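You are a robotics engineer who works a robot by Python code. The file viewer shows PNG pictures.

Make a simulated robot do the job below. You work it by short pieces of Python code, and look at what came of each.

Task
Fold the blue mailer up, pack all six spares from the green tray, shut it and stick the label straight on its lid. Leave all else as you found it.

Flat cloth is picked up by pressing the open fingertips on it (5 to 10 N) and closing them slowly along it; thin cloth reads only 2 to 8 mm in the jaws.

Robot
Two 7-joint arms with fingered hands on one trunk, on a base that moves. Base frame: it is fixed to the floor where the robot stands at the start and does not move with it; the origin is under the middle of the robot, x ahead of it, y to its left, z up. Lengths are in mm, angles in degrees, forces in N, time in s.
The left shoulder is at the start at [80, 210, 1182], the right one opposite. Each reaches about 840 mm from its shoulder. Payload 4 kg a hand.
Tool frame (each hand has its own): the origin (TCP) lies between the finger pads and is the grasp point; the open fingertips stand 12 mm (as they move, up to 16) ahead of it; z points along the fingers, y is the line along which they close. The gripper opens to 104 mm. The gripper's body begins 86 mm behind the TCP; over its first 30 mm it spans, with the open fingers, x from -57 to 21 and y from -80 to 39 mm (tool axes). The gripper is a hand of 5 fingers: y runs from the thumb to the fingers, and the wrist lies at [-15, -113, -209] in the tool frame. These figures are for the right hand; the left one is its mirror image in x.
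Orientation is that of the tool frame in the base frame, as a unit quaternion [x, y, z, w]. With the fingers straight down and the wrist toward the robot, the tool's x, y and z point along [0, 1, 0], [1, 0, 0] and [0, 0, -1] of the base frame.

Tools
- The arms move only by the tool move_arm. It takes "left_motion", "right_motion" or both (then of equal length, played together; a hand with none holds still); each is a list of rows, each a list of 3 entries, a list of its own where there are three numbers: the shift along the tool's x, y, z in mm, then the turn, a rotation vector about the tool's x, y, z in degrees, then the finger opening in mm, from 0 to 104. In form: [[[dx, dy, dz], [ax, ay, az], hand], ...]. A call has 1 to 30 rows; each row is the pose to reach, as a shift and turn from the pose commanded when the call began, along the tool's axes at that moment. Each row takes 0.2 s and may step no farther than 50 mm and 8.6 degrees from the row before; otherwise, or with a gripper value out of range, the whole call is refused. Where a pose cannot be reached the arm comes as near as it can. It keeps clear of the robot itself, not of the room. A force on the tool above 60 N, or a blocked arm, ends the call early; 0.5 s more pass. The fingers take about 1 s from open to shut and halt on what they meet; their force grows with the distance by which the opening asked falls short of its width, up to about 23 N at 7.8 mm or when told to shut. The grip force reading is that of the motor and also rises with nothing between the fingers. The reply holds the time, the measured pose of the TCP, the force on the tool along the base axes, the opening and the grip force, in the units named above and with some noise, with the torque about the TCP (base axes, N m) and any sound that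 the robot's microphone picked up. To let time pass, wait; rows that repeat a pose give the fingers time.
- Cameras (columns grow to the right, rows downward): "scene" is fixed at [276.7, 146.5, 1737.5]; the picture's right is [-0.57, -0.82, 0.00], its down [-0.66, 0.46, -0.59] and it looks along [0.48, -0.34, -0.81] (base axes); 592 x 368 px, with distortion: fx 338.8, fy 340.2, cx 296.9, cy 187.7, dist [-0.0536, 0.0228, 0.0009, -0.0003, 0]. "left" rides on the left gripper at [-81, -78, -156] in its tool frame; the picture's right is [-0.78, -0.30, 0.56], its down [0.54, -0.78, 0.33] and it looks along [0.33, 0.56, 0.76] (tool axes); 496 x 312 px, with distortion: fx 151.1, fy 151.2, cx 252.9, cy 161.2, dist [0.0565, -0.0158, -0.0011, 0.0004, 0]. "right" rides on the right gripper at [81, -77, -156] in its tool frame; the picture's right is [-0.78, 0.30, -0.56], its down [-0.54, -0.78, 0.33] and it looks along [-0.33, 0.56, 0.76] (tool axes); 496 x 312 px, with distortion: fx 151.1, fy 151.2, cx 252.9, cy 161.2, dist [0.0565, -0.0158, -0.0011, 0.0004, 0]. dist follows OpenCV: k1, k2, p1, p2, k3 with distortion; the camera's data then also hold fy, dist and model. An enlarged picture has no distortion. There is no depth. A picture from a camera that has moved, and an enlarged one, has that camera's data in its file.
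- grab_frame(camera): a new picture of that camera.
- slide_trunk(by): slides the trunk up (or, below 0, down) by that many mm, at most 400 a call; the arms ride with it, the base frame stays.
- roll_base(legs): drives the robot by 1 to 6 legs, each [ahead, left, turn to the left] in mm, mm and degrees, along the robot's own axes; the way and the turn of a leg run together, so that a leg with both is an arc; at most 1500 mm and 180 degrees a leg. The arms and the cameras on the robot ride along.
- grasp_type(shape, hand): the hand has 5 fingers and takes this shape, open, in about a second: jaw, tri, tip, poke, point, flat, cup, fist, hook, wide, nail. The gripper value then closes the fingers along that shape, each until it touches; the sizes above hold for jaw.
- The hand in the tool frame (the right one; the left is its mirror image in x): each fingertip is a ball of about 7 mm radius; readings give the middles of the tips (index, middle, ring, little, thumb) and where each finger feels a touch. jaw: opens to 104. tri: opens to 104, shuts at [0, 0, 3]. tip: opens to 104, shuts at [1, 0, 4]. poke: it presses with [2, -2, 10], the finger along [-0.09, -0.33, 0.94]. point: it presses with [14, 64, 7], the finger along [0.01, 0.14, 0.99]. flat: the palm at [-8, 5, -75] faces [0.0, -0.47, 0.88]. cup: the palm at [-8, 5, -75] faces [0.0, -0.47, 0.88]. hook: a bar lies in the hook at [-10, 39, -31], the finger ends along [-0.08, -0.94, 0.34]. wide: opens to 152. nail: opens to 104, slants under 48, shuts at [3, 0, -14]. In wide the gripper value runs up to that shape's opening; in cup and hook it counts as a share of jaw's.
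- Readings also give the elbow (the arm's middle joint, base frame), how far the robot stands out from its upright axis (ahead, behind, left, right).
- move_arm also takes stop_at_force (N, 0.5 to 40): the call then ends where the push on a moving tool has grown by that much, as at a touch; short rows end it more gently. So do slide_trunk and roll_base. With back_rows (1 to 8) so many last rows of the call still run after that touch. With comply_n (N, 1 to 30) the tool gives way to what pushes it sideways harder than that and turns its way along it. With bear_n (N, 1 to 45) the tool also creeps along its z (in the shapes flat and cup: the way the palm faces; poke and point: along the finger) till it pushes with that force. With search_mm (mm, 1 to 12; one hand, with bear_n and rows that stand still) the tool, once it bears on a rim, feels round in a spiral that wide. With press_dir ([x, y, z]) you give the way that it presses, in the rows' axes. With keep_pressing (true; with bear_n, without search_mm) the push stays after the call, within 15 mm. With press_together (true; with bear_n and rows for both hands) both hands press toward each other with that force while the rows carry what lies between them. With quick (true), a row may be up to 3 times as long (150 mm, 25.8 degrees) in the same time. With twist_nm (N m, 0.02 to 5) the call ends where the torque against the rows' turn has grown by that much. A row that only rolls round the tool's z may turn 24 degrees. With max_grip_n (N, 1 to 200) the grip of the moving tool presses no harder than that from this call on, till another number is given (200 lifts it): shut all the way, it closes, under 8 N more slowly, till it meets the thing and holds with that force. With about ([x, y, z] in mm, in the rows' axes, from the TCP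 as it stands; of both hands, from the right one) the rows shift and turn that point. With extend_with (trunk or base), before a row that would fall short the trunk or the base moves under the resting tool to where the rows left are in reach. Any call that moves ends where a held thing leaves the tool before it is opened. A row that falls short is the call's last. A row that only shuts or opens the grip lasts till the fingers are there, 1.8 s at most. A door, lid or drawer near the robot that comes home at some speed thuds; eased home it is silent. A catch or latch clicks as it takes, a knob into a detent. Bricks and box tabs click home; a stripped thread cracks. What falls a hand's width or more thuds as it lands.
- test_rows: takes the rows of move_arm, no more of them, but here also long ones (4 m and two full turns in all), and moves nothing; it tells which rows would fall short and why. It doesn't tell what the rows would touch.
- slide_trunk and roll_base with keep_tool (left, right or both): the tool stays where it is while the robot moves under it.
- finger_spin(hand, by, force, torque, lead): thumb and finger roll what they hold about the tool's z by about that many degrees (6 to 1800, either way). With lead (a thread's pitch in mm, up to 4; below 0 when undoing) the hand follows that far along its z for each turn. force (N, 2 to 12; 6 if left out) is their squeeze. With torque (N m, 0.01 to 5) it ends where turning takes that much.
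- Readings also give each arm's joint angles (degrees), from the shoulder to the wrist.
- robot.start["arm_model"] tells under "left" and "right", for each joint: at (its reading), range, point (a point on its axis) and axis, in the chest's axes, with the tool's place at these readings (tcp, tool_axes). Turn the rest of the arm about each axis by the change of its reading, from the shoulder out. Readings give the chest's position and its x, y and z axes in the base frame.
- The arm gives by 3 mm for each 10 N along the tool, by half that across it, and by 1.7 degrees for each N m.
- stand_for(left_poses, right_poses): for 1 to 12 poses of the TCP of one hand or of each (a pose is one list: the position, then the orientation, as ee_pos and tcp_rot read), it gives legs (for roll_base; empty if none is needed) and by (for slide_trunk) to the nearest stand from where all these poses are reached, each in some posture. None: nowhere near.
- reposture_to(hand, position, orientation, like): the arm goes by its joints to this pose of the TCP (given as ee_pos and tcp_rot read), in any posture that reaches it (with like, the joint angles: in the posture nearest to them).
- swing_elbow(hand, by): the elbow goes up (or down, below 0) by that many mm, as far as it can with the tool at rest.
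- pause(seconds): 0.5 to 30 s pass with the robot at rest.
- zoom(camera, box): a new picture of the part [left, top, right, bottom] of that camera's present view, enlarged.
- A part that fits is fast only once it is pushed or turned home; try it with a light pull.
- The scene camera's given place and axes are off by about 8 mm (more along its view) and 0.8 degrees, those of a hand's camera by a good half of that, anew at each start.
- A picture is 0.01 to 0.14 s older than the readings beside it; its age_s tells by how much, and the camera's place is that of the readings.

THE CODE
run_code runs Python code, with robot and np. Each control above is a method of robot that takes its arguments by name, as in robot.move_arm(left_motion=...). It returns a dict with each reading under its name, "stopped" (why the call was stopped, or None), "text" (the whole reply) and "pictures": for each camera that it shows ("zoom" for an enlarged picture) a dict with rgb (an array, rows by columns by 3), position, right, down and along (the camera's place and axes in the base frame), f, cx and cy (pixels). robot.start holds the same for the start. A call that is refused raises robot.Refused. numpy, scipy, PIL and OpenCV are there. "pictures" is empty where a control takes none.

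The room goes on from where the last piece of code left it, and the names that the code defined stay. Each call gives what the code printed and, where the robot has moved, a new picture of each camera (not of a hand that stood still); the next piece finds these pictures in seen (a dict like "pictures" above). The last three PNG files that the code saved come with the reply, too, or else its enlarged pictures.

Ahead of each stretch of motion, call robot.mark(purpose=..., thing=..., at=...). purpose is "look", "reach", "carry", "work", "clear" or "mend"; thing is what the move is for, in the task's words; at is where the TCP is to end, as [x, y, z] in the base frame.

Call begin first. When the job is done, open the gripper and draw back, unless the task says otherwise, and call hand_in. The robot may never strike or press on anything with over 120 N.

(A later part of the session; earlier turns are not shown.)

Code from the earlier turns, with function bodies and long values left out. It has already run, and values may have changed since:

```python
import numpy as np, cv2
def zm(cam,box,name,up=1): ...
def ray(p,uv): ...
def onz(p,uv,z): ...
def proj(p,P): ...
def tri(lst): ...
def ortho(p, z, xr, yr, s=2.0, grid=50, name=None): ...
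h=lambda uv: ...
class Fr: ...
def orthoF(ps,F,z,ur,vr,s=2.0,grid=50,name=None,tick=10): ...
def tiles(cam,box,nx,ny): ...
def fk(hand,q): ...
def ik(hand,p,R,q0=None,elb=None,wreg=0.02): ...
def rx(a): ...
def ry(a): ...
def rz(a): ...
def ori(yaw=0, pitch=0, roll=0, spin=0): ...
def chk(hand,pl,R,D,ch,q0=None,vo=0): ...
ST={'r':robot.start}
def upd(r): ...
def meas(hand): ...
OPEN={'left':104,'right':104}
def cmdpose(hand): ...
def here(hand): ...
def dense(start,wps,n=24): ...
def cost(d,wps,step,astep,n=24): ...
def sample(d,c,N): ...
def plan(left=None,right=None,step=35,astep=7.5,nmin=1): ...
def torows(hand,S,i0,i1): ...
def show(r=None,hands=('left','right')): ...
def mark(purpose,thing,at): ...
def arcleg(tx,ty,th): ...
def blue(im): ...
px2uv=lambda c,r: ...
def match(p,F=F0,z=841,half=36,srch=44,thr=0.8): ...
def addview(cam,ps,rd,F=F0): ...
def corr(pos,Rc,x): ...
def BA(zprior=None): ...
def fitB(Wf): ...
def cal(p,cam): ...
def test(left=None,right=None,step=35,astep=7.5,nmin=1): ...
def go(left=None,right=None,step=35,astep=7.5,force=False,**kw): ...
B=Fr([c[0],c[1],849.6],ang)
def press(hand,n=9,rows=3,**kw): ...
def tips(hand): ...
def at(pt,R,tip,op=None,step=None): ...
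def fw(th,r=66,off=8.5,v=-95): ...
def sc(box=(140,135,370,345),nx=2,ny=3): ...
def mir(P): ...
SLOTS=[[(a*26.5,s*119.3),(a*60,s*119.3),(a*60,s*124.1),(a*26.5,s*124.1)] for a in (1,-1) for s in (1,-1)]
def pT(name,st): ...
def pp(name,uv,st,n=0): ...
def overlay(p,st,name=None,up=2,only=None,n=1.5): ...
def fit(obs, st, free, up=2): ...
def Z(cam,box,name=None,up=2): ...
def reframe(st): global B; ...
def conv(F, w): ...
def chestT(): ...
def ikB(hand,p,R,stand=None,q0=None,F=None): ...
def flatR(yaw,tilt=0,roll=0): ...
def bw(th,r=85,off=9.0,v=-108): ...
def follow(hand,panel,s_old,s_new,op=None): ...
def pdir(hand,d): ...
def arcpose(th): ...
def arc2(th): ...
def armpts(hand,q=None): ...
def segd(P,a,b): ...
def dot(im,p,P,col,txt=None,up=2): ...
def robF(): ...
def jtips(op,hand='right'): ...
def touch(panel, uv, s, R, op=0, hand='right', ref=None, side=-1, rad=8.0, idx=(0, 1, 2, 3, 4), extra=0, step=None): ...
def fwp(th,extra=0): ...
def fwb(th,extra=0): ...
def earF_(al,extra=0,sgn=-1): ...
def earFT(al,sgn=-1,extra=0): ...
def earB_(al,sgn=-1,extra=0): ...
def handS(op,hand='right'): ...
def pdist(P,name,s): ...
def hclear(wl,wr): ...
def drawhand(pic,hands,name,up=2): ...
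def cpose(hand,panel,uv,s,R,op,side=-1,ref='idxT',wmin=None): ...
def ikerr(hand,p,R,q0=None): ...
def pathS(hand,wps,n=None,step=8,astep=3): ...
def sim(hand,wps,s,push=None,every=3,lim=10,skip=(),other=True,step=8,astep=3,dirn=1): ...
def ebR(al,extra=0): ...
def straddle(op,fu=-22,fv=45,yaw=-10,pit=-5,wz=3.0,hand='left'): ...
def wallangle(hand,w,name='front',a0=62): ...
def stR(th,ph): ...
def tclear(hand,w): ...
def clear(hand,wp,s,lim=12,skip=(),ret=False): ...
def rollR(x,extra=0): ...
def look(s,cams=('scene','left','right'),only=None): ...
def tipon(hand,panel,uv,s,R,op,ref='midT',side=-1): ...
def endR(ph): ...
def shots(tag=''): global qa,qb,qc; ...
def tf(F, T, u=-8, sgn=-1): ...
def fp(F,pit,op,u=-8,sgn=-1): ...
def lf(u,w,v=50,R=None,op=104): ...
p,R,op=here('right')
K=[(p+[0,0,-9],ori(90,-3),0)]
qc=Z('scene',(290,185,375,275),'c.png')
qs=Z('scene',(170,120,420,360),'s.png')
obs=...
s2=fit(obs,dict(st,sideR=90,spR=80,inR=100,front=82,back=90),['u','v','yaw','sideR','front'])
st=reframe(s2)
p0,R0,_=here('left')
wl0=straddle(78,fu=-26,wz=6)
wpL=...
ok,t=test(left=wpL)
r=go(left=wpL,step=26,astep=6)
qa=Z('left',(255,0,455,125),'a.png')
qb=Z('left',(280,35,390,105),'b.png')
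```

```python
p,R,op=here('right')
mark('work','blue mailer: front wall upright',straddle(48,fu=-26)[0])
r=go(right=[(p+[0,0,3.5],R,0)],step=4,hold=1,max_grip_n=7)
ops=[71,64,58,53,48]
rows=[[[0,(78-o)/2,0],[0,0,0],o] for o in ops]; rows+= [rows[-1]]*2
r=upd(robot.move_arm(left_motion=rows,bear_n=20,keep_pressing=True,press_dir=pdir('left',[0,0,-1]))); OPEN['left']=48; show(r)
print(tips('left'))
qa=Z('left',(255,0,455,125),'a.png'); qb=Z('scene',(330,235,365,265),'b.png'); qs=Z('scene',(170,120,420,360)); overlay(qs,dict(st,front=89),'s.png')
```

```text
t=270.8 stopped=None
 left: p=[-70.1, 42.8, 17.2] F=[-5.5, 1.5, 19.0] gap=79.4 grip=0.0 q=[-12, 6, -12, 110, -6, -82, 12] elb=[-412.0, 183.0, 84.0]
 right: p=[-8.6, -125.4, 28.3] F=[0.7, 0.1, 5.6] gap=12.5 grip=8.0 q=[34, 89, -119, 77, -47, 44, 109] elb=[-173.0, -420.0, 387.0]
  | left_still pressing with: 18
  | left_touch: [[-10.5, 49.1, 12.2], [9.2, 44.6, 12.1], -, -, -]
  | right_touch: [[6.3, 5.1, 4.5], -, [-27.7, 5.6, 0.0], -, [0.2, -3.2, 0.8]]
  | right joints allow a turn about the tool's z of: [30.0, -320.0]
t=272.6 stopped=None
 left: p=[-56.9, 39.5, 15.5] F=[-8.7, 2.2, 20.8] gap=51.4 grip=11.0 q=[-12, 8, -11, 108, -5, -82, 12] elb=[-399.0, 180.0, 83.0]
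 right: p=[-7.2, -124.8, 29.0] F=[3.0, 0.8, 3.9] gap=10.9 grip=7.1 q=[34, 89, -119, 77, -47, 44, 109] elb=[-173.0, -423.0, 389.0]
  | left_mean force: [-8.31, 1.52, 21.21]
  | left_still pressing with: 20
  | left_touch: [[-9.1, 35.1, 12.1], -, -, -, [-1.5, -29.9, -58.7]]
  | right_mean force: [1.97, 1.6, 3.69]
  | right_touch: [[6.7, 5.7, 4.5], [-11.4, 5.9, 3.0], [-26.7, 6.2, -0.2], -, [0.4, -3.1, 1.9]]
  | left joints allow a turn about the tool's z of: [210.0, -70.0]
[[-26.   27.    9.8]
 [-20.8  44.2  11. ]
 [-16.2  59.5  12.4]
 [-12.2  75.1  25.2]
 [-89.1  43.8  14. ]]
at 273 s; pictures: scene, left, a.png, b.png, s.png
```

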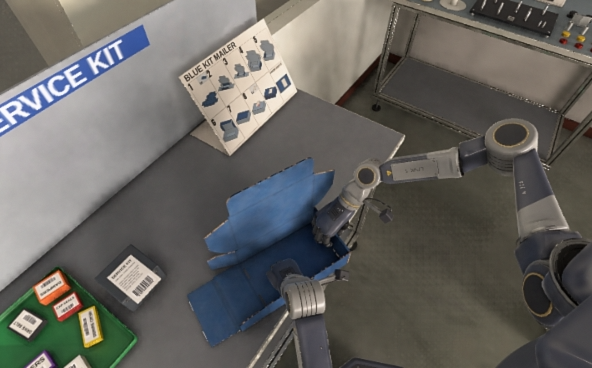

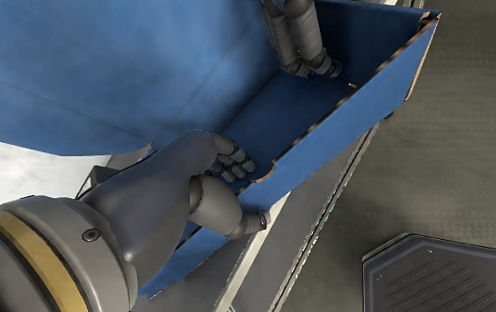

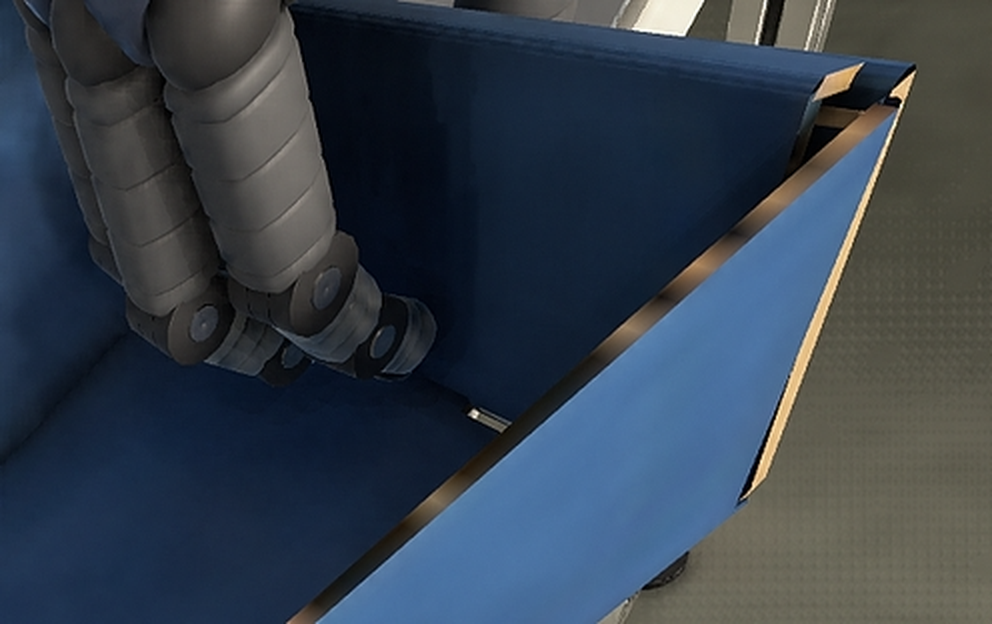

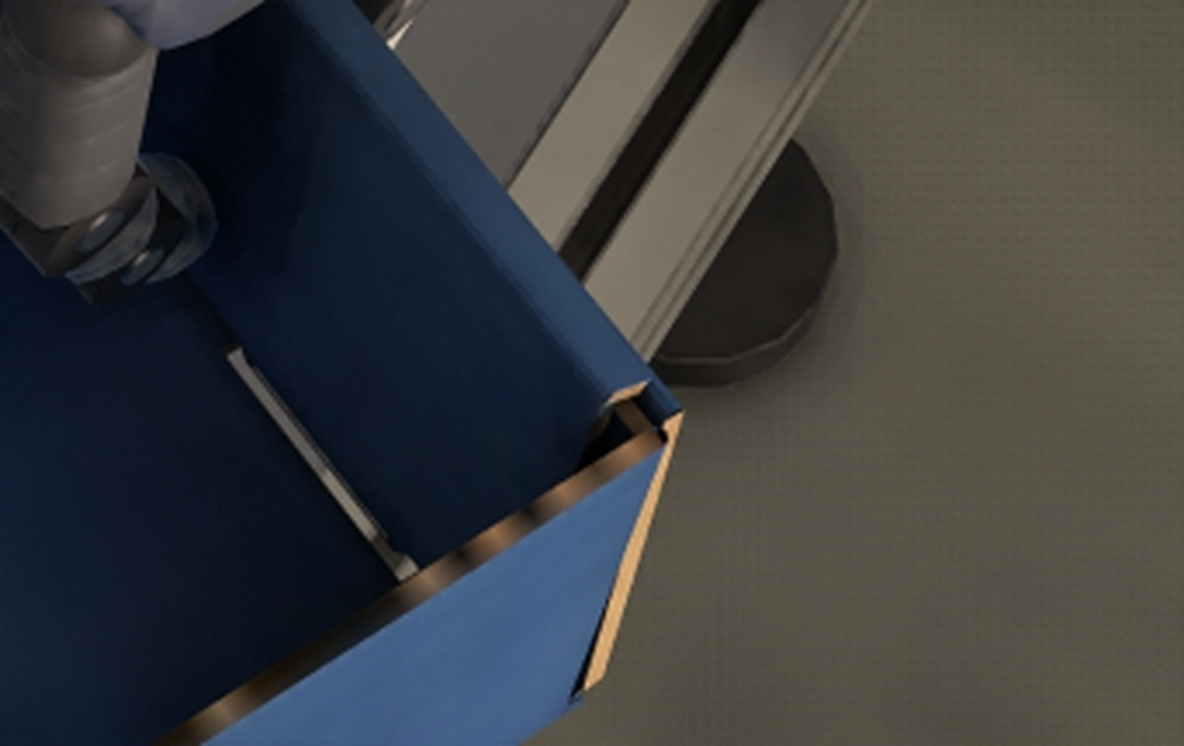

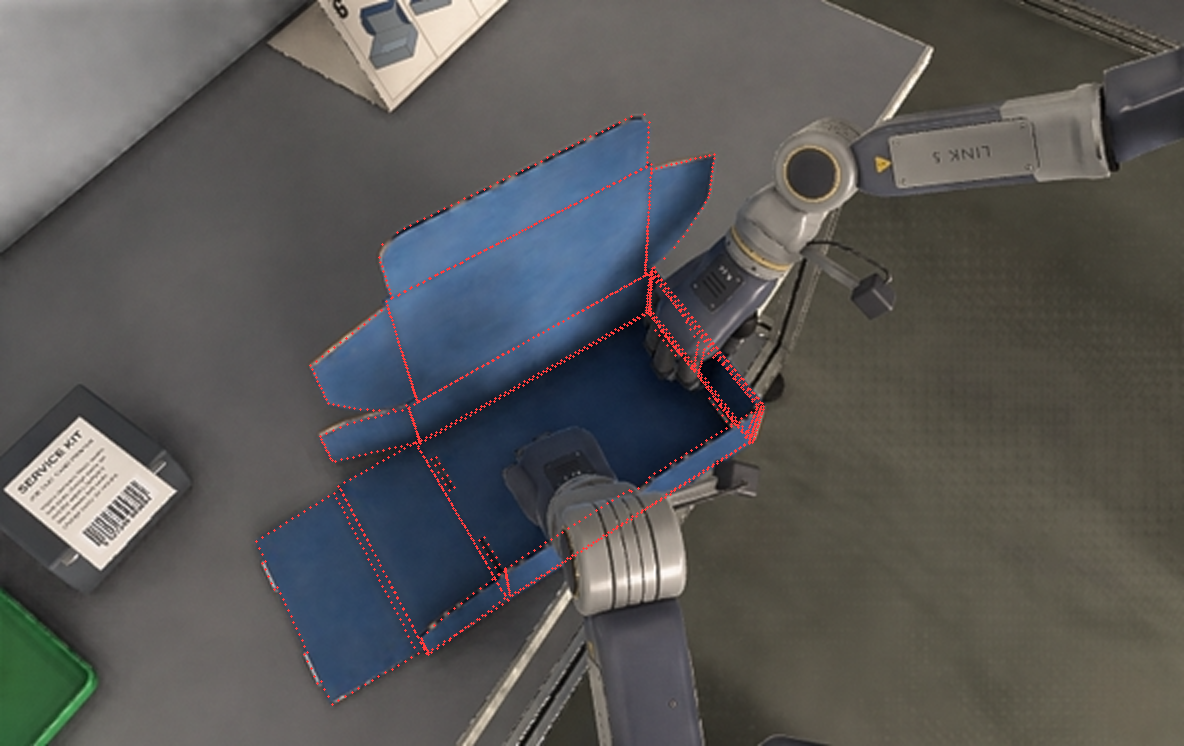

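```python
st['front']=90
p,R,op=here('right')
K=[(p+[0,0,-12],ori(90,-5),0)]
mark('work','blue mailer: right inner wall, tabs into slots',K[-1][0])
r=go(right=K,step=2.4,astep=2,hold=2,max_grip_n=200)
print(tips('right'),r['right_moment'],here('right')[0])
qa=Z('left',(385,10,475,70),'a.png'); qb=Z('scene',(330,235,365,265),'b.png'); qc=Z('left',(320,65,375,105),'c.png')
```

```text
t=274.5 stopped=None
 left: p=[-56.0, 38.7, 16.1] F=[-1.8, 1.2, 19.4] gap=47.9 grip=0.7 q=[-12, 9, -11, 107, -5, -82, 12] elb=[-394.0, 177.0, 84.0]
 right: p=[-7.9, -124.9, 26.5] F=[-2.7, -1.5, 25.3] gap=8.9 grip=23.0 q=[32, 90, -120, 77, -48, 43, 111] elb=[-171.0, -413.0, 393.0]
  | left_mean force: [-2.34, 0.56, 18.44]
  | left_still pressing with: 20
  | left_touch: [[-9.1, 35.9, 11.0], [7.5, 26.2, 11.0], -, -, [-2.2, -30.2, -59.5]]
  | right_mean force: [-2.27, -1.71, 24.62]
  | right_touch: [[4.9, 6.0, 4.4], [-11.2, 5.2, 2.5], [-27.3, 5.2, -0.1], -, [-0.7, -4.5, 0.6]]
  | right joints allow a turn about the tool's z of: [30.0, -310.0]
[[ -13.4 -114.6   22.4]
 [   2.7 -114.9   23.8]
 [  19.1 -115.5   26.5]
 [  34.5 -110.1   37.8]
 [  -6.7 -132.2   25.5]] [0.06, -0.03, 0.09] [  -7.50157603 -124.95002687   18.95325949]
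at 274 s; pictures: scene, left, a.png, b.png, c.png
```

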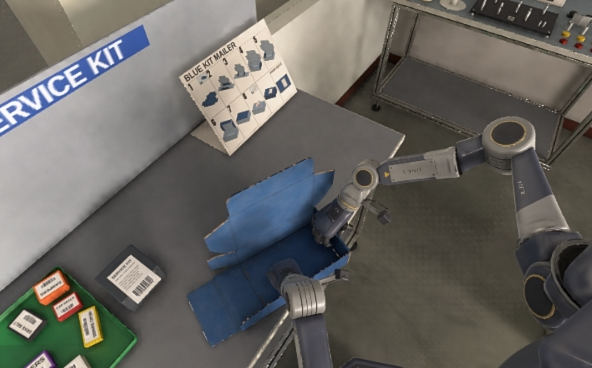

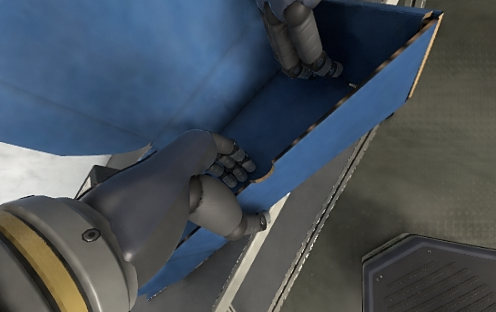

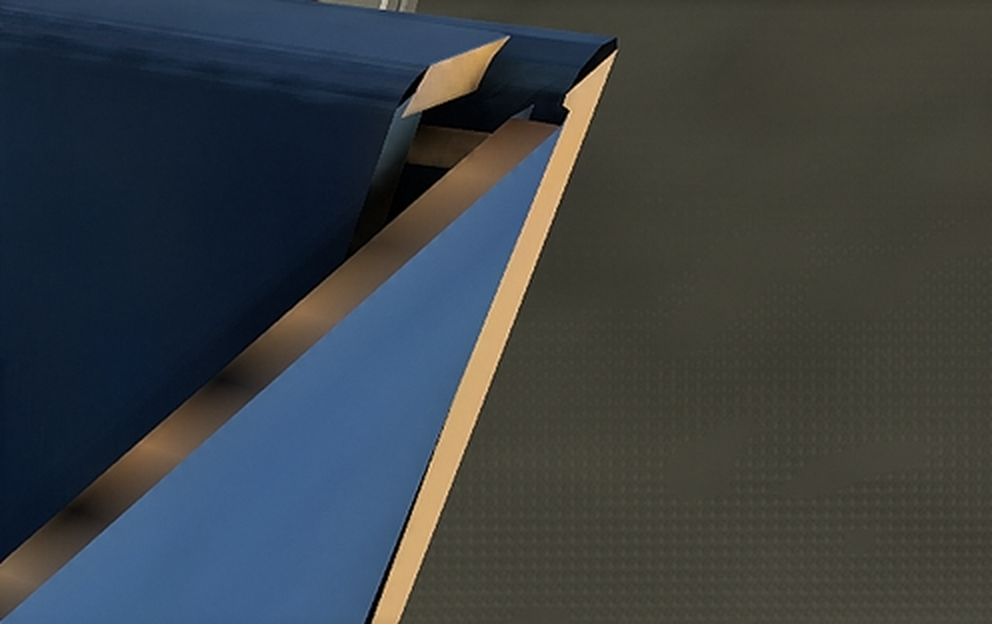

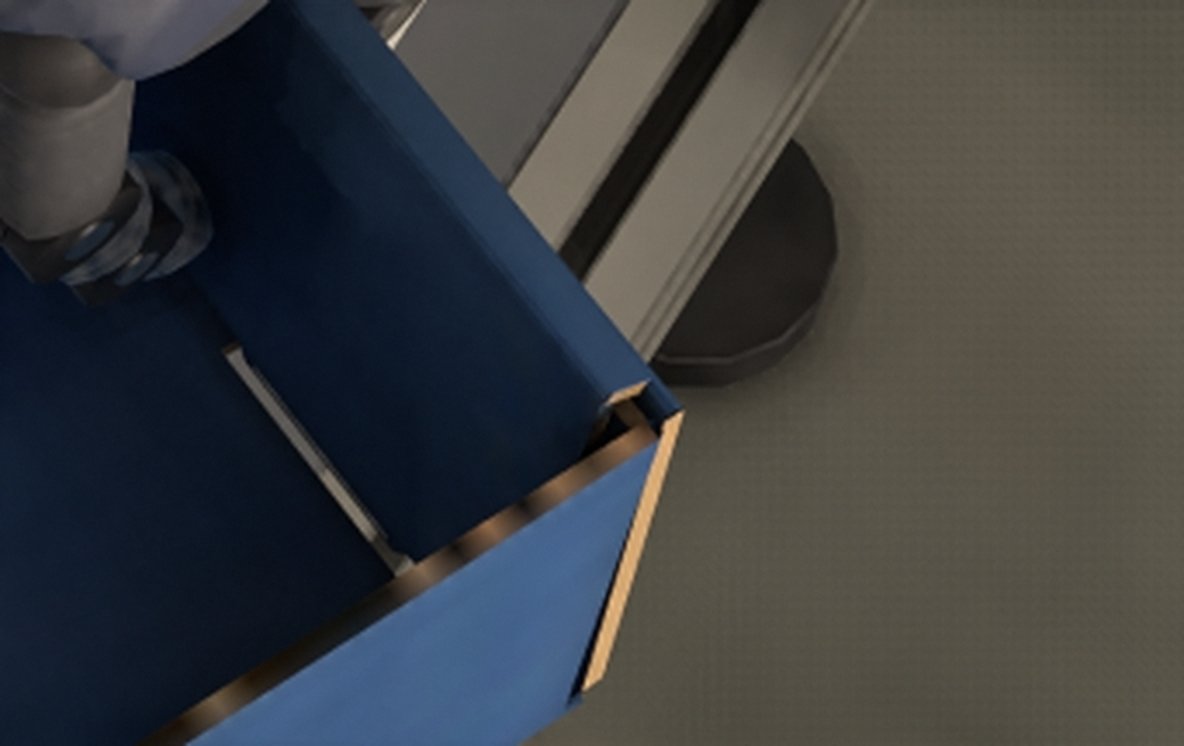

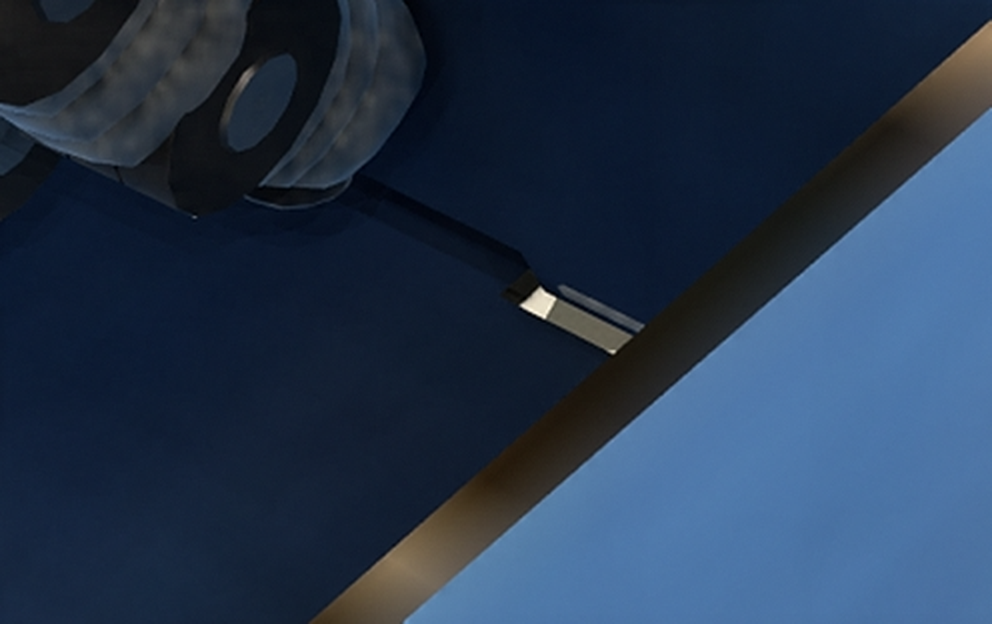

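```python
def onu(p,px,u):
    d=ray(p,h(px))[0]@B.R; o=B.l(p['position']); return (o+d*(u-o[0])/d[0])[1:].round(2)
print('spine face',[onu(qa,x,-79).tolist() for x in [(510,37),(428,68),(402,115),(477,88)]])
print('side face',[onu(qa,x,-82.7).tolist() for x in [(617,50),(567,97),(572,110),(402,622),(373,622)]])
print('ridge',[onu(qa,x,-82.7).tolist() for x in [(617,38),(598,55),(567,92)]])
print('inner edge',[onu(qa,x,-79).tolist() for x in [(397,112),(352,255),(415,118),(388,220)]])
print('tab',[onu(qc,x,-30).tolist() for x in [(522,252),(537,284)]],'slot',[onu(qc,x,-26.5).tolist() for x in [(503,294),(530,275),(521,303),(540,286)]])
print(SLOTS)
qd=Z('left',(420,10,450,30),'d.png'); qe=Z('left',(345,78,363,92),'e.png')
```

```text
spine face [[-127.83, 76.84], [-122.36, 79.86], [-121.46, 78.2], [-126.57, 75.26]]
side face [[-130.16, 74.74], [-127.6, 74.51], [-128.39, 73.15], [-130.86, 34.47], [-127.71, 37.75]]
ridge [[-129.79, 75.65], [-128.8, 75.63], [-127.45, 74.89]]
inner edge [[-121.02, 78.73], [-120.75, 70.89], [-122.51, 77.13], [-122.8, 71.15]]
tab [[-118.38, 9.62], [-119.35, 5.38]] slot [[-119.54, 2.14], [-121.8, 1.63], [-120.91, -0.31], [-122.53, -0.32]]
[[(26.5, 119.3), (60, 119.3), (60, 124.1), (26.5, 124.1)], [(26.5, -119.3), (60, -119.3), (60, -124.1), (26.5, -124.1)], [(-26.5, 119.3), (-60, 119.3), (-60, 124.1), (-26.5, 124.1)], [(-26.5, -119.3), (-60, -119.3), (-60, -124.1), (-26.5, -124.1)]]
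at 274 s; pictures: d.png, e.png
```

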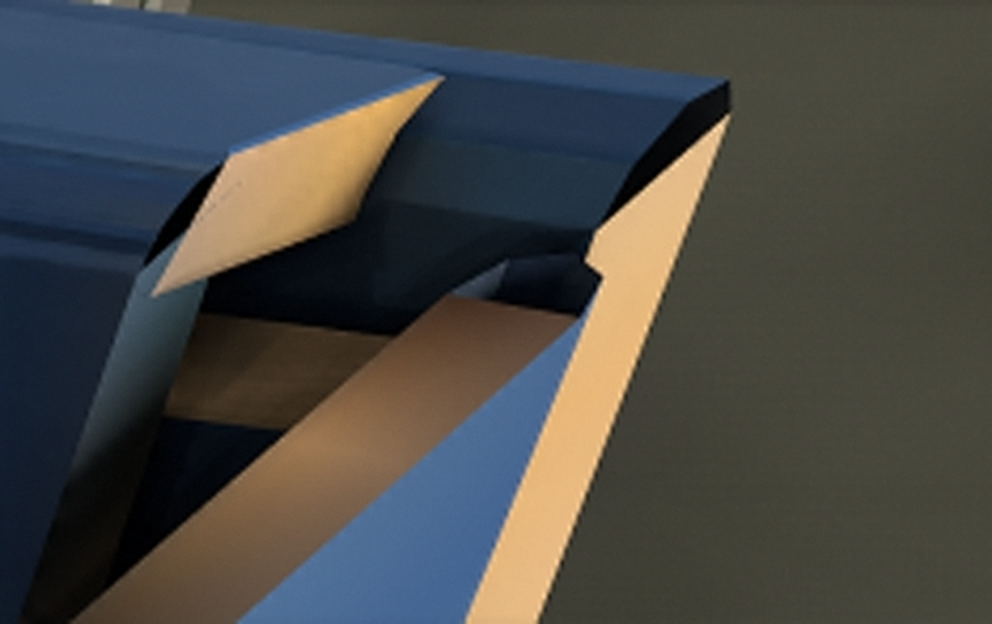

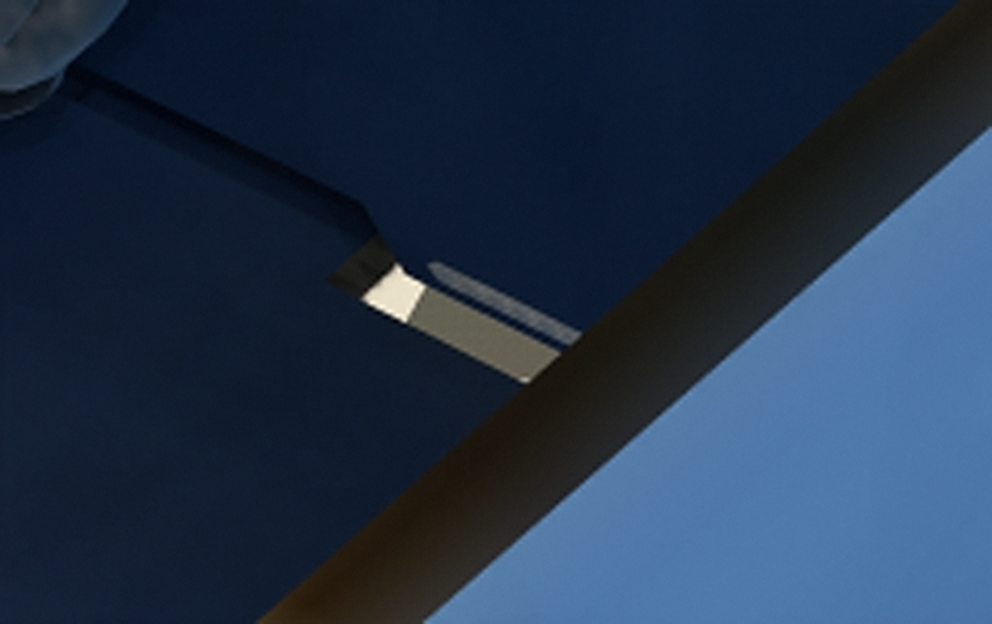

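```python
p,R,op=here('right')
K=[(p+[0,0,-7],ori(90,-8),0)]
mark('work','blue mailer: right inner wall, tabs into slots',K[-1][0])
r=go(right=K,step=1.8,astep=2,hold=2)
print(tips('right'),r['right_moment'],here('right')[0])
qa=Z('left',(385,10,475,70),'a.png'); qb=Z('scene',(330,235,365,265),'b.png'); qc=Z('left',(320,65,375,105),'c.png')
```

```text
t=275.8 stopped=None
 left: p=[-55.8, 38.7, 16.4] F=[-1.9, 1.2, 19.6] gap=48.4 grip=1.2 q=[-12, 9, -11, 107, -5, -82, 12] elb=[-394.0, 177.0, 84.0]
 right: p=[-8.0, -124.5, 20.5] F=[-1.9, -1.2, 27.5] gap=8.9 grip=23.0 q=[29, 91, -122, 76, -49, 42, 114] elb=[-159.0, -397.0, 398.0]
  | left_mean force: [-1.96, 0.78, 19.78]
  | left_still pressing with: 20
  | left_touch: [[-9.5, 34.4, 11.1], [9.2, 25.6, 11.2], -, -, [-2.1, -30.5, -58.9]]
  | right_mean force: [-2.07, -1.46, 27.89]
  | right_touch: [[4.8, 4.9, 3.4], [-10.4, 5.4, 1.8], [-26.4, 4.2, -0.2], -, [-0.4, -5.2, 1.6]]
  | right joints allow a turn about the tool's z of: [30.0, -310.0]
[[ -12.2 -116.7   16.3]
 [   3.6 -115.9   18.9]
 [  19.2 -114.7   20.2]
 [  34.4 -109.1   31. ]
 [  -8.8 -133.    20.2]] [0.12, -0.02, 0.04] [  -7.73545828 -124.84557375   12.35081129]
at 276 s; pictures: scene, right, a.png, b.png, c.png
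```

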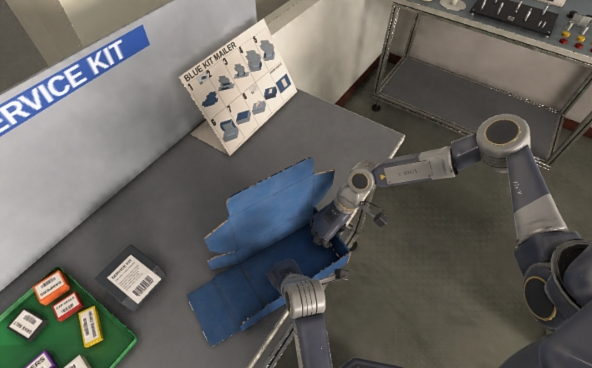

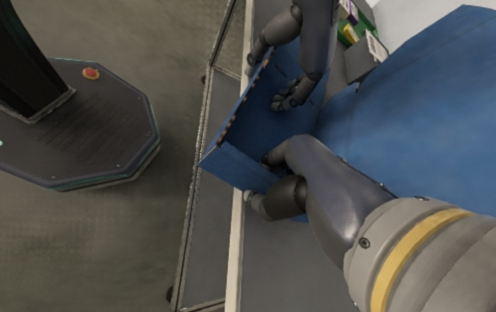

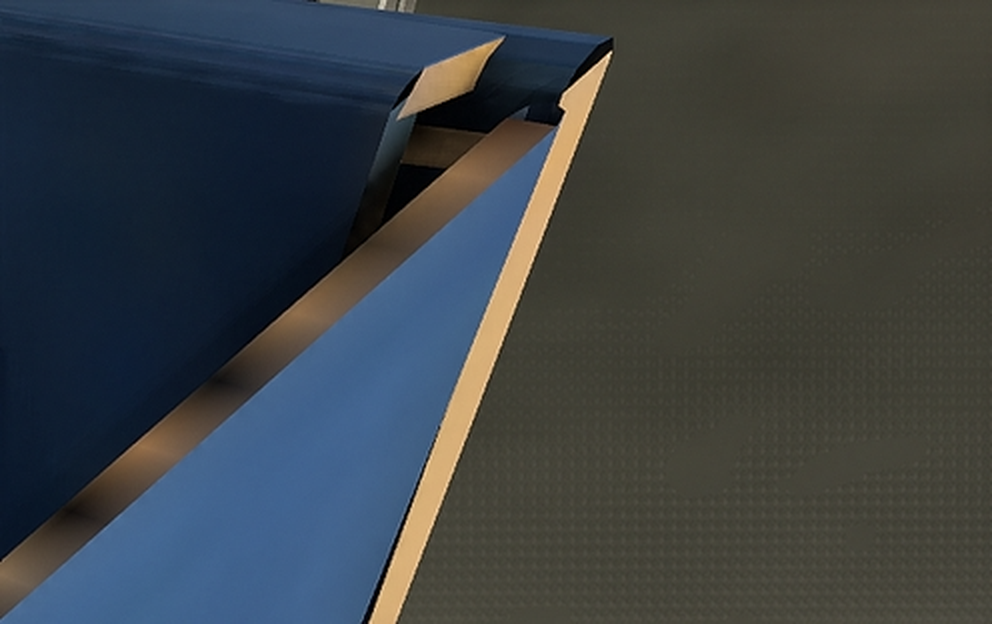

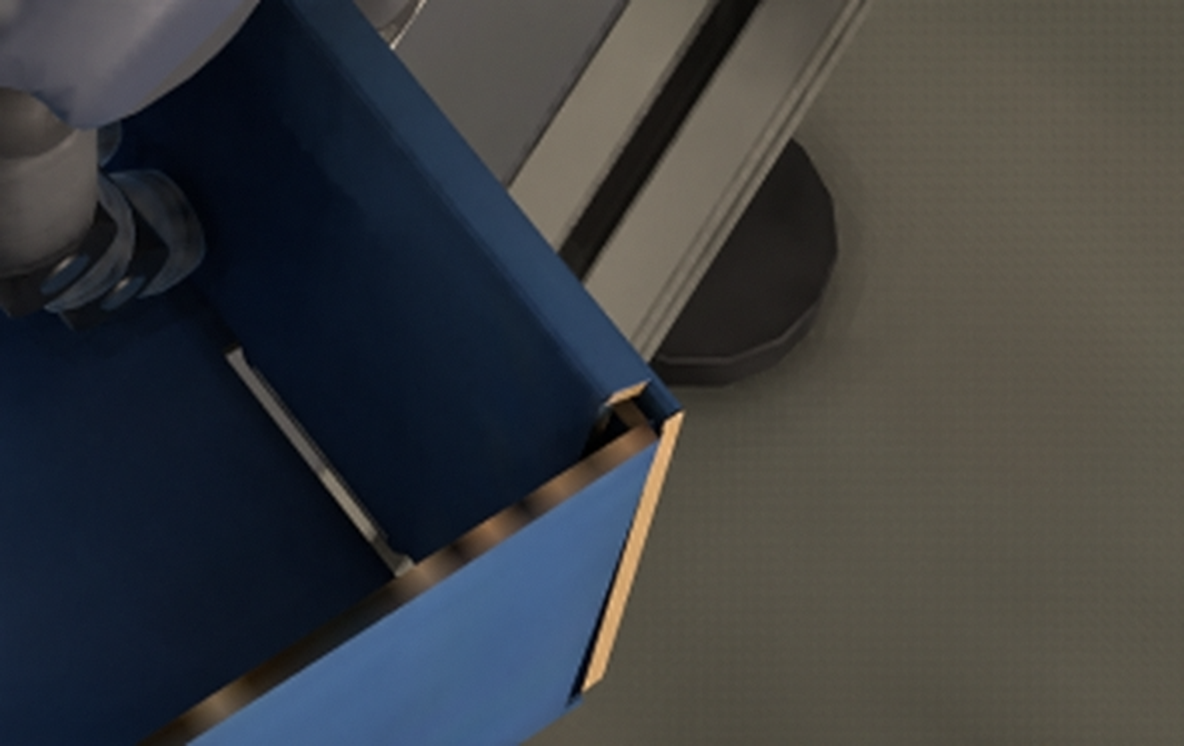

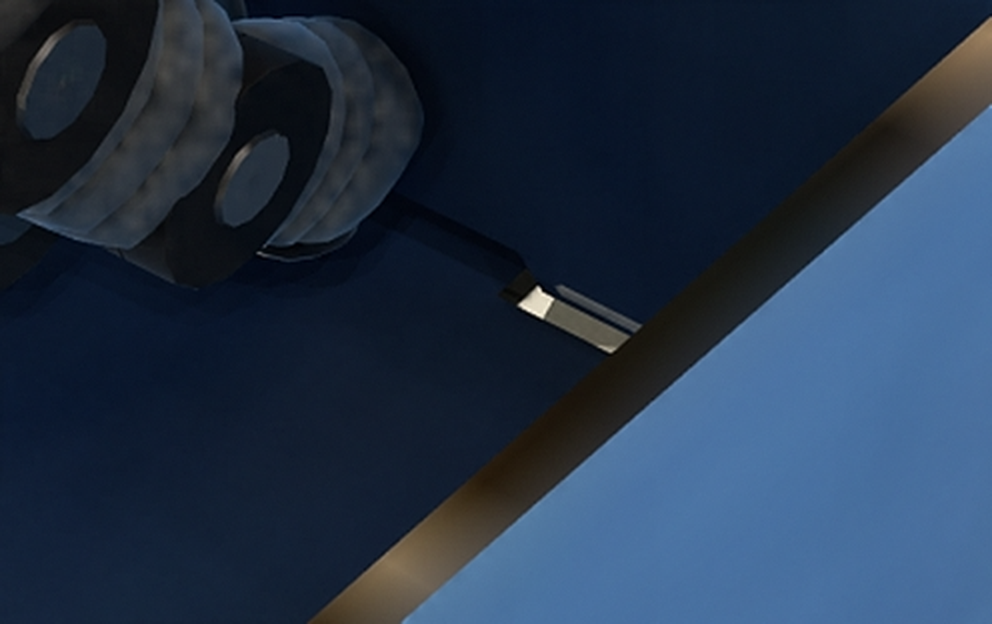

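```python
st.update(spR=61,inR=119,sideR=90,front=91)
print(pp('inR',[(0,-209.5),(0,-285.5)],st))
def topcontact(pit,rol,u=-8,op=5):
    R=ori(90,pit,rol); S,r,N=handS(op,'right'); Q=S@R.T; c=(Q[list(N).index('idxT')]+Q[list(N).index('thbT')])/2
    for w in np.arange(70,8,-0.5):
        p=np.array([u,-125.2,w])-c; X=Q+p; m=np.array([not n.endswith('T') or n.startswith('pa') for n in N])
        d,cp,sg=pdist(X[m],'spR',st); d=d-r[m]; i=d.argmin()
        low=(X[:,2]-r).min()
        if d[i]<0 or low<3:
            P_=pp('spR',cp[i],st); n=X[m][i]-P_; n/=np.linalg.norm(n)
            return f"pit {pit} rol {rol} tipw {w} gap {d[i]:.1f} {N[m][i]} at {P_.round(0)} n {n.round(2)} low {low:.0f}", (p,R,op)
for rol in (0,-15,-30,10):
    for pit in (0,10,15,20,25,30,40):
        t,w=topcontact(pit,rol); cl=clear('right',w,st,15); print(t,{k:v[0] for k,v in cl.items() if k in('back','lid','flR','front','inR')},hclear(here('left'),w)[0])
```

```text
[[   0.         -123.25228176   79.40885772]
 [   0.         -123.25228176    3.40885772]]
pit 0 rol 0 tipw 70.0 gap -0.1 thb3 at [  -5. -128.   76.] n [-0.   -0.99 -0.16] low 62 {'inR': -0.7} 109.1
pit 10 rol 0 tipw 27.5 gap -0.1 idx0 at [ -13. -123.   79.] n [0.   0.86 0.5 ] low 18 {'inR': -0.8} 111.9
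pit 15 rol 0 tipw 62.5 gap -0.2 lit2 at [  37. -123.   79.] n [0.  0.8 0.6] low 53 {'inR': -2.0} 118.6
pit 20 rol 0 tipw 70.0 gap -0.8 idx2 at [ -11. -123.   79.] n [ 0.    0.98 -0.21] low 59 {'inR': -1.5} 123.0
pit 25 rol 0 tipw 70.0 gap -1.6 idx2 at [ -11. -123.   79.] n [-0.    0.99 -0.12] low 58 {'inR': -2.1} 124.6
pit 30 rol 0 tipw 70.0 gap -2.5 idx2 at [ -11. -123.   79.] n [-0.    1.   -0.02] low 58 {'inR': -2.8} 125.4
pit 40 rol 0 tipw 70.0 gap -4.1 idx2 at [ -11. -123.   79.] n [-0.    0.97  0.25] low 56 {'inR': -4.4} 126.4
pit 0 rol -15 tipw 70.0 gap -0.2 thb3 at [  -7. -128.   76.] n [-0.   -0.99 -0.1 ] low 61 {'inR': -0.7} 102.0
pit 10 rol -15 tipw 65.0 gap -0.0 rng2 at [  19. -123.   79.] n [-0.    0.97  0.26] low 57 {'inR': -1.7} 110.6
pit 15 rol -15 tipw 70.0 gap -0.6 mid2 at [   5. -123.   79.] n [ 0.    1.   -0.06] low 61 {'inR': -1.9} 113.6
pit 20 rol -15 tipw 70.0 gap -1.4 mid2 at [   5. -123.   79.] n [0.   1.   0.05] low 60 {'inR': -2.4} 118.1
pit 25 rol -15 tipw 70.0 gap -2.2 mid2 at [   5. -123.   79.] n [0.   0.98 0.17] low 59 {'inR': -3.0} 122.8
pit 30 rol -15 tipw 70.0 gap -3.0 mid2 at [   5. -123.   79.] n [0.   0.95 0.31] low 58 {'inR': -3.6} 125.0
pit 40 rol -15 tipw 70.0 gap -4.3 mid2 at [   5. -123.   79.] n [0.   0.76 0.64] low 57 {'inR': -5.1} 125.9
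pit 0 rol -30 tipw 70.0 gap -0.2 thb3 at [  -8. -128.   76.] n [ 0.   -1.   -0.09] low 61 {'inR': -0.7} 88.8
pit 10 rol -30 tipw 70.0 gap -0.3 mid2 at [   3. -123.   79.] n [0.   0.98 0.19] low 62 {'inR': -2.0} 97.4
pit 15 rol -30 tipw 70.0 gap -1.0 mid2 at [   3. -123.   79.] n [0.   0.95 0.32] low 61 {'inR': -2.8} 101.3
pit 20 rol -30 tipw 70.0 gap -1.7 mid2 at [   3. -123.   79.] n [0.   0.89 0.46] low 61 {'inR': -3.6} 105.5
pit 25 rol -30 tipw 70.0 gap -2.3 mid2 at [   3. -123.   79.] n [0.  0.8 0.6] low 60 {'inR': -4.4} 110.0
pit 30 rol -30 tipw 70.0 gap -2.8 mid2 at [   3. -123.   79.] n [0.   0.67 0.75] low 59 {'inR': -5.1} 114.6
pit 40 rol -30 tipw 70.0 gap -3.3 mid2 at [   3. -123.   79.] n [0.   0.28 0.96] low 57 {'inR': -6.3} 124.2
pit 0 rol 10 tipw 70.0 gap -0.0 thb3 at [  -4. -128.   76.] n [-0.   -0.98 -0.21] low 60 {'lid': 14.7, 'inR': -0.7, 'flR': 10.3} 110.8
pit 10 rol 10 tipw 33.0 gap -0.3 lit0 at [  50. -123.   79.] n [0.   0.79 0.61] low 23 {'inR': -0.9, 'flR': 11.6} 113.2
pit 15 rol 10 tipw 70.0 gap -0.2 idx2 at [ -11. -123.   79.] n [-0.    0.97 -0.24] low 60 {'inR': -1.1, 'flR': 12.3} 120.5
pit 20 rol 10 tipw 70.0 gap -1.1 idx2 at [ -11. -123.   79.] n [-0.    0.99 -0.16] low 59 {'inR': -1.4, 'flR': 12.2} 123.4
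pit 25 rol 10 tipw 70.0 gap -1.9 idx2 at [ -11. -123.   79.] n [-0.    1.   -0.06] low 58 {'inR': -1.9, 'flR': 12.4} 124.8
pit 30 rol 10 tipw 70.0 gap -2.7 idx2 at [ -11. -123.   79.] n [-0.    1.    0.05] low 57 {'inR': -2.7, 'flR': 12.8} 125.7
pit 40 rol 10 tipw 70.0 gap -4.3 idx2 at [ -11. -123.   79.] n [-0.    0.94  0.34] low 56 {'inR': -4.3, 'flR': 14.0} 126.7
at 276 s; pictures: none, as the robot has not moved
```

```python
def topcontact(pit,rol,u=-8,op=3):
    R=ori(90,pit,rol); S,r,N=handS(op,'right'); Q=S@R.T; c=(Q[list(N).index('idxT')]+Q[list(N).index('thbT')])/2
    for w in np.arange(45,8,-0.5):
        p=np.array([u,-125.2,w])-c; X=Q+p; m=S[:,2]<-35
        d,cp,sg=pdist(X[m],'spR',st); d=d-r[m]; i=d.argmin()
        low=(X[:,2]-r).min()
        if d[i]<0 or low<3:
            P_=pp('spR',cp[i],st); n=X[m][i]-P_; n/=np.linalg.norm(n)
            return f"u {u} pit {pit} rol {rol} tipw {w} gap {d[i]:.1f} {N[m][i]} at {P_.round(0)} n {n.round(2)} low {low:.0f}", (p,R,op)
for u in (-10,-30):
  for rol in (10,15,20,25):
    for pit in (-8,-3,2):
        t,w=topcontact(pit,rol,u); cl=clear('right',w,st,25); er=ikerr('right',w[0],w[1]); print(t,{k:v[0] for k,v in cl.items() if k in('back','lid','flR','front')},round(er[0]),round(er[2]))
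```

```text
u -10 pit -8 rol 10 tipw 14.0 gap 4.2 pa30 at [  51. -123.   79.] n [-0.    0.74  0.67] low 3 {'back': 17.3, 'lid': 14.5, 'flR': 0.8} 0 44
u -10 pit -3 rol 10 tipw 13.5 gap 0.3 pa30 at [  51. -123.   79.] n [-0.    0.49  0.87] low 3 {'back': 17.7, 'lid': 15.1, 'flR': 6.2} 0 45
u -10 pit 2 rol 10 tipw 18.0 gap -0.1 lit0 at [  52. -123.   79.] n [0.   0.82 0.57] low 8 {'back': 19.3, 'lid': 15.9, 'flR': 11.3} 0 46
u -10 pit -8 rol 15 tipw 15.5 gap 0.4 pa30 at [  58. -123.   79.] n [0.   0.55 0.84] low 3 {'back': 10.3, 'lid': 7.0, 'flR': -14.2} 0 44
u -10 pit -3 rol 15 tipw 18.5 gap -0.3 pa30 at [  58. -123.   79.] n [-0.    0.49  0.87] low 6 {'back': 11.6, 'lid': 8.1, 'flR': -6.6} 0 45
u -10 pit 2 rol 15 tipw 23.5 gap -0.0 lit0 at [  57. -123.   79.] n [0.   0.83 0.56] low 12 {'back': 13.9, 'lid': 9.3, 'flR': -0.7} 0 45
u -10 pit -8 rol 20 tipw 21.5 gap -0.2 pa30 at [  64. -123.   79.] n [0.   0.51 0.86] low 6 {'back': 4.7, 'lid': 0.2, 'flR': -26.9} 0 40
u -10 pit -3 rol 20 tipw 25.0 gap -0.2 pa30 at [  64. -123.   79.] n [-0.    0.47  0.89] low 10 {'back': 6.6, 'lid': 1.7, 'flR': -18.7} 0 40
u -10 pit 2 rol 20 tipw 29.0 gap -0.2 lit0 at [  62. -123.   79.] n [-0.    0.86  0.51] low 15 {'back': 8.9, 'lid': 3.2, 'flR': -12.0} 0 39
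u -10 pit -8 rol 25 tipw 28.5 gap -0.4 pa30 at [  70. -123.   79.] n [-0.    0.46  0.89] low 10 {'back': -0.0, 'lid': -5.7, 'flR': -35.0} 0 35
u -10 pit -3 rol 25 tipw 32.0 gap -0.1 pa30 at [  70. -123.   79.] n [0.   0.44 0.9 ] low 15 {'back': 2.6, 'lid': -3.9, 'flR': -27.8} 0 34
u -10 pit 2 rol 25 tipw 35.0 gap -0.2 lit0 at [  67. -123.   79.] n [0.   0.88 0.47] low 19 {'back': 4.6, 'lid': -2.3, 'flR': -21.7} 0 34
u -30 pit -8 rol 10 tipw 14.0 gap 4.2 pa30 at [  31. -123.   79.] n [-0.    0.74  0.67] low 3 {'flR': 19.6} 0 43
u -30 pit -3 rol 10 tipw 13.5 gap 0.3 pa30 at [  31. -123.   79.] n [-0.    0.49  0.87] low 3 {'flR': 24.7} 0 44
u -30 pit 2 rol 10 tipw 18.0 gap -0.1 lit0 at [  32. -123.   79.] n [-0.    0.82  0.57] low 8 {} 0 45
u -30 pit -8 rol 15 tipw 15.5 gap 0.4 pa30 at [  38. -123.   79.] n [0.   0.55 0.84] low 3 {'flR': 3.6} 0 43
u -30 pit -3 rol 15 tipw 18.5 gap -0.3 pa30 at [  38. -123.   79.] n [0.   0.49 0.87] low 6 {'flR': 10.7} 0 44
u -30 pit 2 rol 15 tipw 23.5 gap -0.0 lit0 at [  37. -123.   79.] n [-0.    0.83  0.56] low 12 {'flR': 17.1} 0 45
u -30 pit -8 rol 20 tipw 21.5 gap -0.2 pa30 at [  44. -123.   79.] n [-0.    0.51  0.86] low 6 {'back': 23.8, 'lid': 19.6, 'flR': -10.5} 0 43
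u -30 pit -3 rol 20 tipw 25.0 gap -0.2 pa30 at [  44. -123.   79.] n [-0.    0.47  0.89] low 10 {'lid': 21.3, 'flR': -2.1} 0 43
u -30 pit 2 rol 20 tipw 29.0 gap -0.2 lit0 at [  42. -123.   79.] n [-0.    0.86  0.51] low 15 {'lid': 22.8, 'flR': 5.2} 0 42
u -30 pit -8 rol 25 tipw 28.5 gap -0.4 pa30 at [  50. -123.   79.] n [0.   0.46 0.89] low 10 {'back': 18.6, 'lid': 13.3, 'flR': -21.5} 0 38
u -30 pit -3 rol 25 tipw 32.0 gap -0.1 pa30 at [  50. -123.   79.] n [0.   0.44 0.9 ] low 15 {'back': 20.4, 'lid': 15.2, 'flR': -12.6} 0 37
u -30 pit 2 rol 25 tipw 35.0 gap -0.2 lit0 at [  47. -123.   79.] n [0.   0.88 0.47] low 19 {'back': 22.0, 'lid': 16.9, 'flR': -5.3} 0 37
at 276 s; pictures: none, as the robot has not moved
```

```python
def pinchpose(pit,rol,u,w,op=3,sgn=-1,v=125.2):
    hand='right' if sgn<0 else 'left'
    R=ori(-sgn*90,pit,-sgn*rol); S,r,N=handS(op,hand); Q=S@R.T; c=(Q[list(N).index('idxT')]+Q[list(N).index('thbT')])/2
    return (np.array([u,sgn*v,w])-c,R,0)
p,R,op=here('right')
K=[(p+[0,0,9],R,0),pinchpose(-3,16,-22,24,v=124.7)]
mark('work','blue mailer: top of the right wall',K[-1][0]+[0,0,-5])
r=go(right=K,step=5,astep=4,max_grip_n=7)
if not r['stopped']:
    r=upd(robot.move_arm(right_motion=[[[0,0,0],[0,0,0],0]]*5,bear_n=28,press_dir=pdir('right',[0,0,-1]))); show(r)
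print(tips('right'),r['right_moment'],here('right')[0])
qa=Z('left',(385,10,475,70),'a.png'); qb=Z('scene',(290,185,375,275),'b.png'); qc=Z('left',(320,65,375,105),'c.png')
```

```text
t=277.7 stopped=None
 left: p=[-53.7, 40.4, 16.6] F=[-2.6, -0.8, 19.7] gap=48.4 grip=1.1 q=[-12, 9, -11, 107, -5, -82, 12] elb=[-394.0, 177.0, 84.0]
 right: p=[-16.5, -124.5, 21.5] F=[6.8, 1.2, -0.1] gap=8.0 grip=7.3 q=[27, 85, -118, 61, -39, 62, 109] elb=[-159.0, -393.0, 365.0]
  | left_still pressing with: 20
  | left_touch: [[-9.1, 31.8, 10.3], [8.3, 25.2, 10.4], -, -, [-2.1, -30.9, -59.2]]
  | right_touch: [[6.1, 5.4, 3.1], [-11.5, 5.6, 4.1], [-27.6, 5.5, 1.6], -, [-0.9, -3.9, 2.2]]
  | right joints allow a turn about the tool's z of: [50.0, -60.0]
t=279.2 stopped=None
 left: p=[-55.2, 39.7, 14.4] F=[-1.7, -0.3, 19.2] gap=48.1 grip=1.1 q=[-12, 9, -11, 107, -5, -82, 12] elb=[-393.0, 177.0, 83.0]
 right: p=[-16.1, -122.5, 16.1] F=[3.2, -0.1, 24.6] gap=8.1 grip=6.7 q=[27, 84, -118, 60, -39, 61, 108] elb=[-152.0, -389.0, 362.0]
  | left_mean force: [-1.79, -0.16, 19.29]
  | left_still pressing with: 20
  | left_touch: [[-8.4, 32.4, 10.8], [9.4, 26.4, 11.6], -, -, [-2.8, -28.5, -59.0]]
  | right_mean force: [4.11, 0.73, 17.78]
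  | right_touch: [[6.0, 2.8, 4.7], [-15.1, 5.8, 9.0], [-30.2, 5.8, 3.0], -, [0.9, -6.0, 2.9]]
  | right joints allow a turn about the tool's z of: [50.0, -60.0]
[[ -22.3 -115.3   14.5]
 [  -5.5 -112.8   10.5]
 [  10.2 -113.9   10.9]
 [  28.6 -106.4   15.9]
 [ -18.1 -135.2   13.9]] [0.13, -0.38, 0.06] [ -17.55065279 -122.65887306    8.86497352]
at 279 s; pictures: scene, right, a.png, b.png, c.png
```

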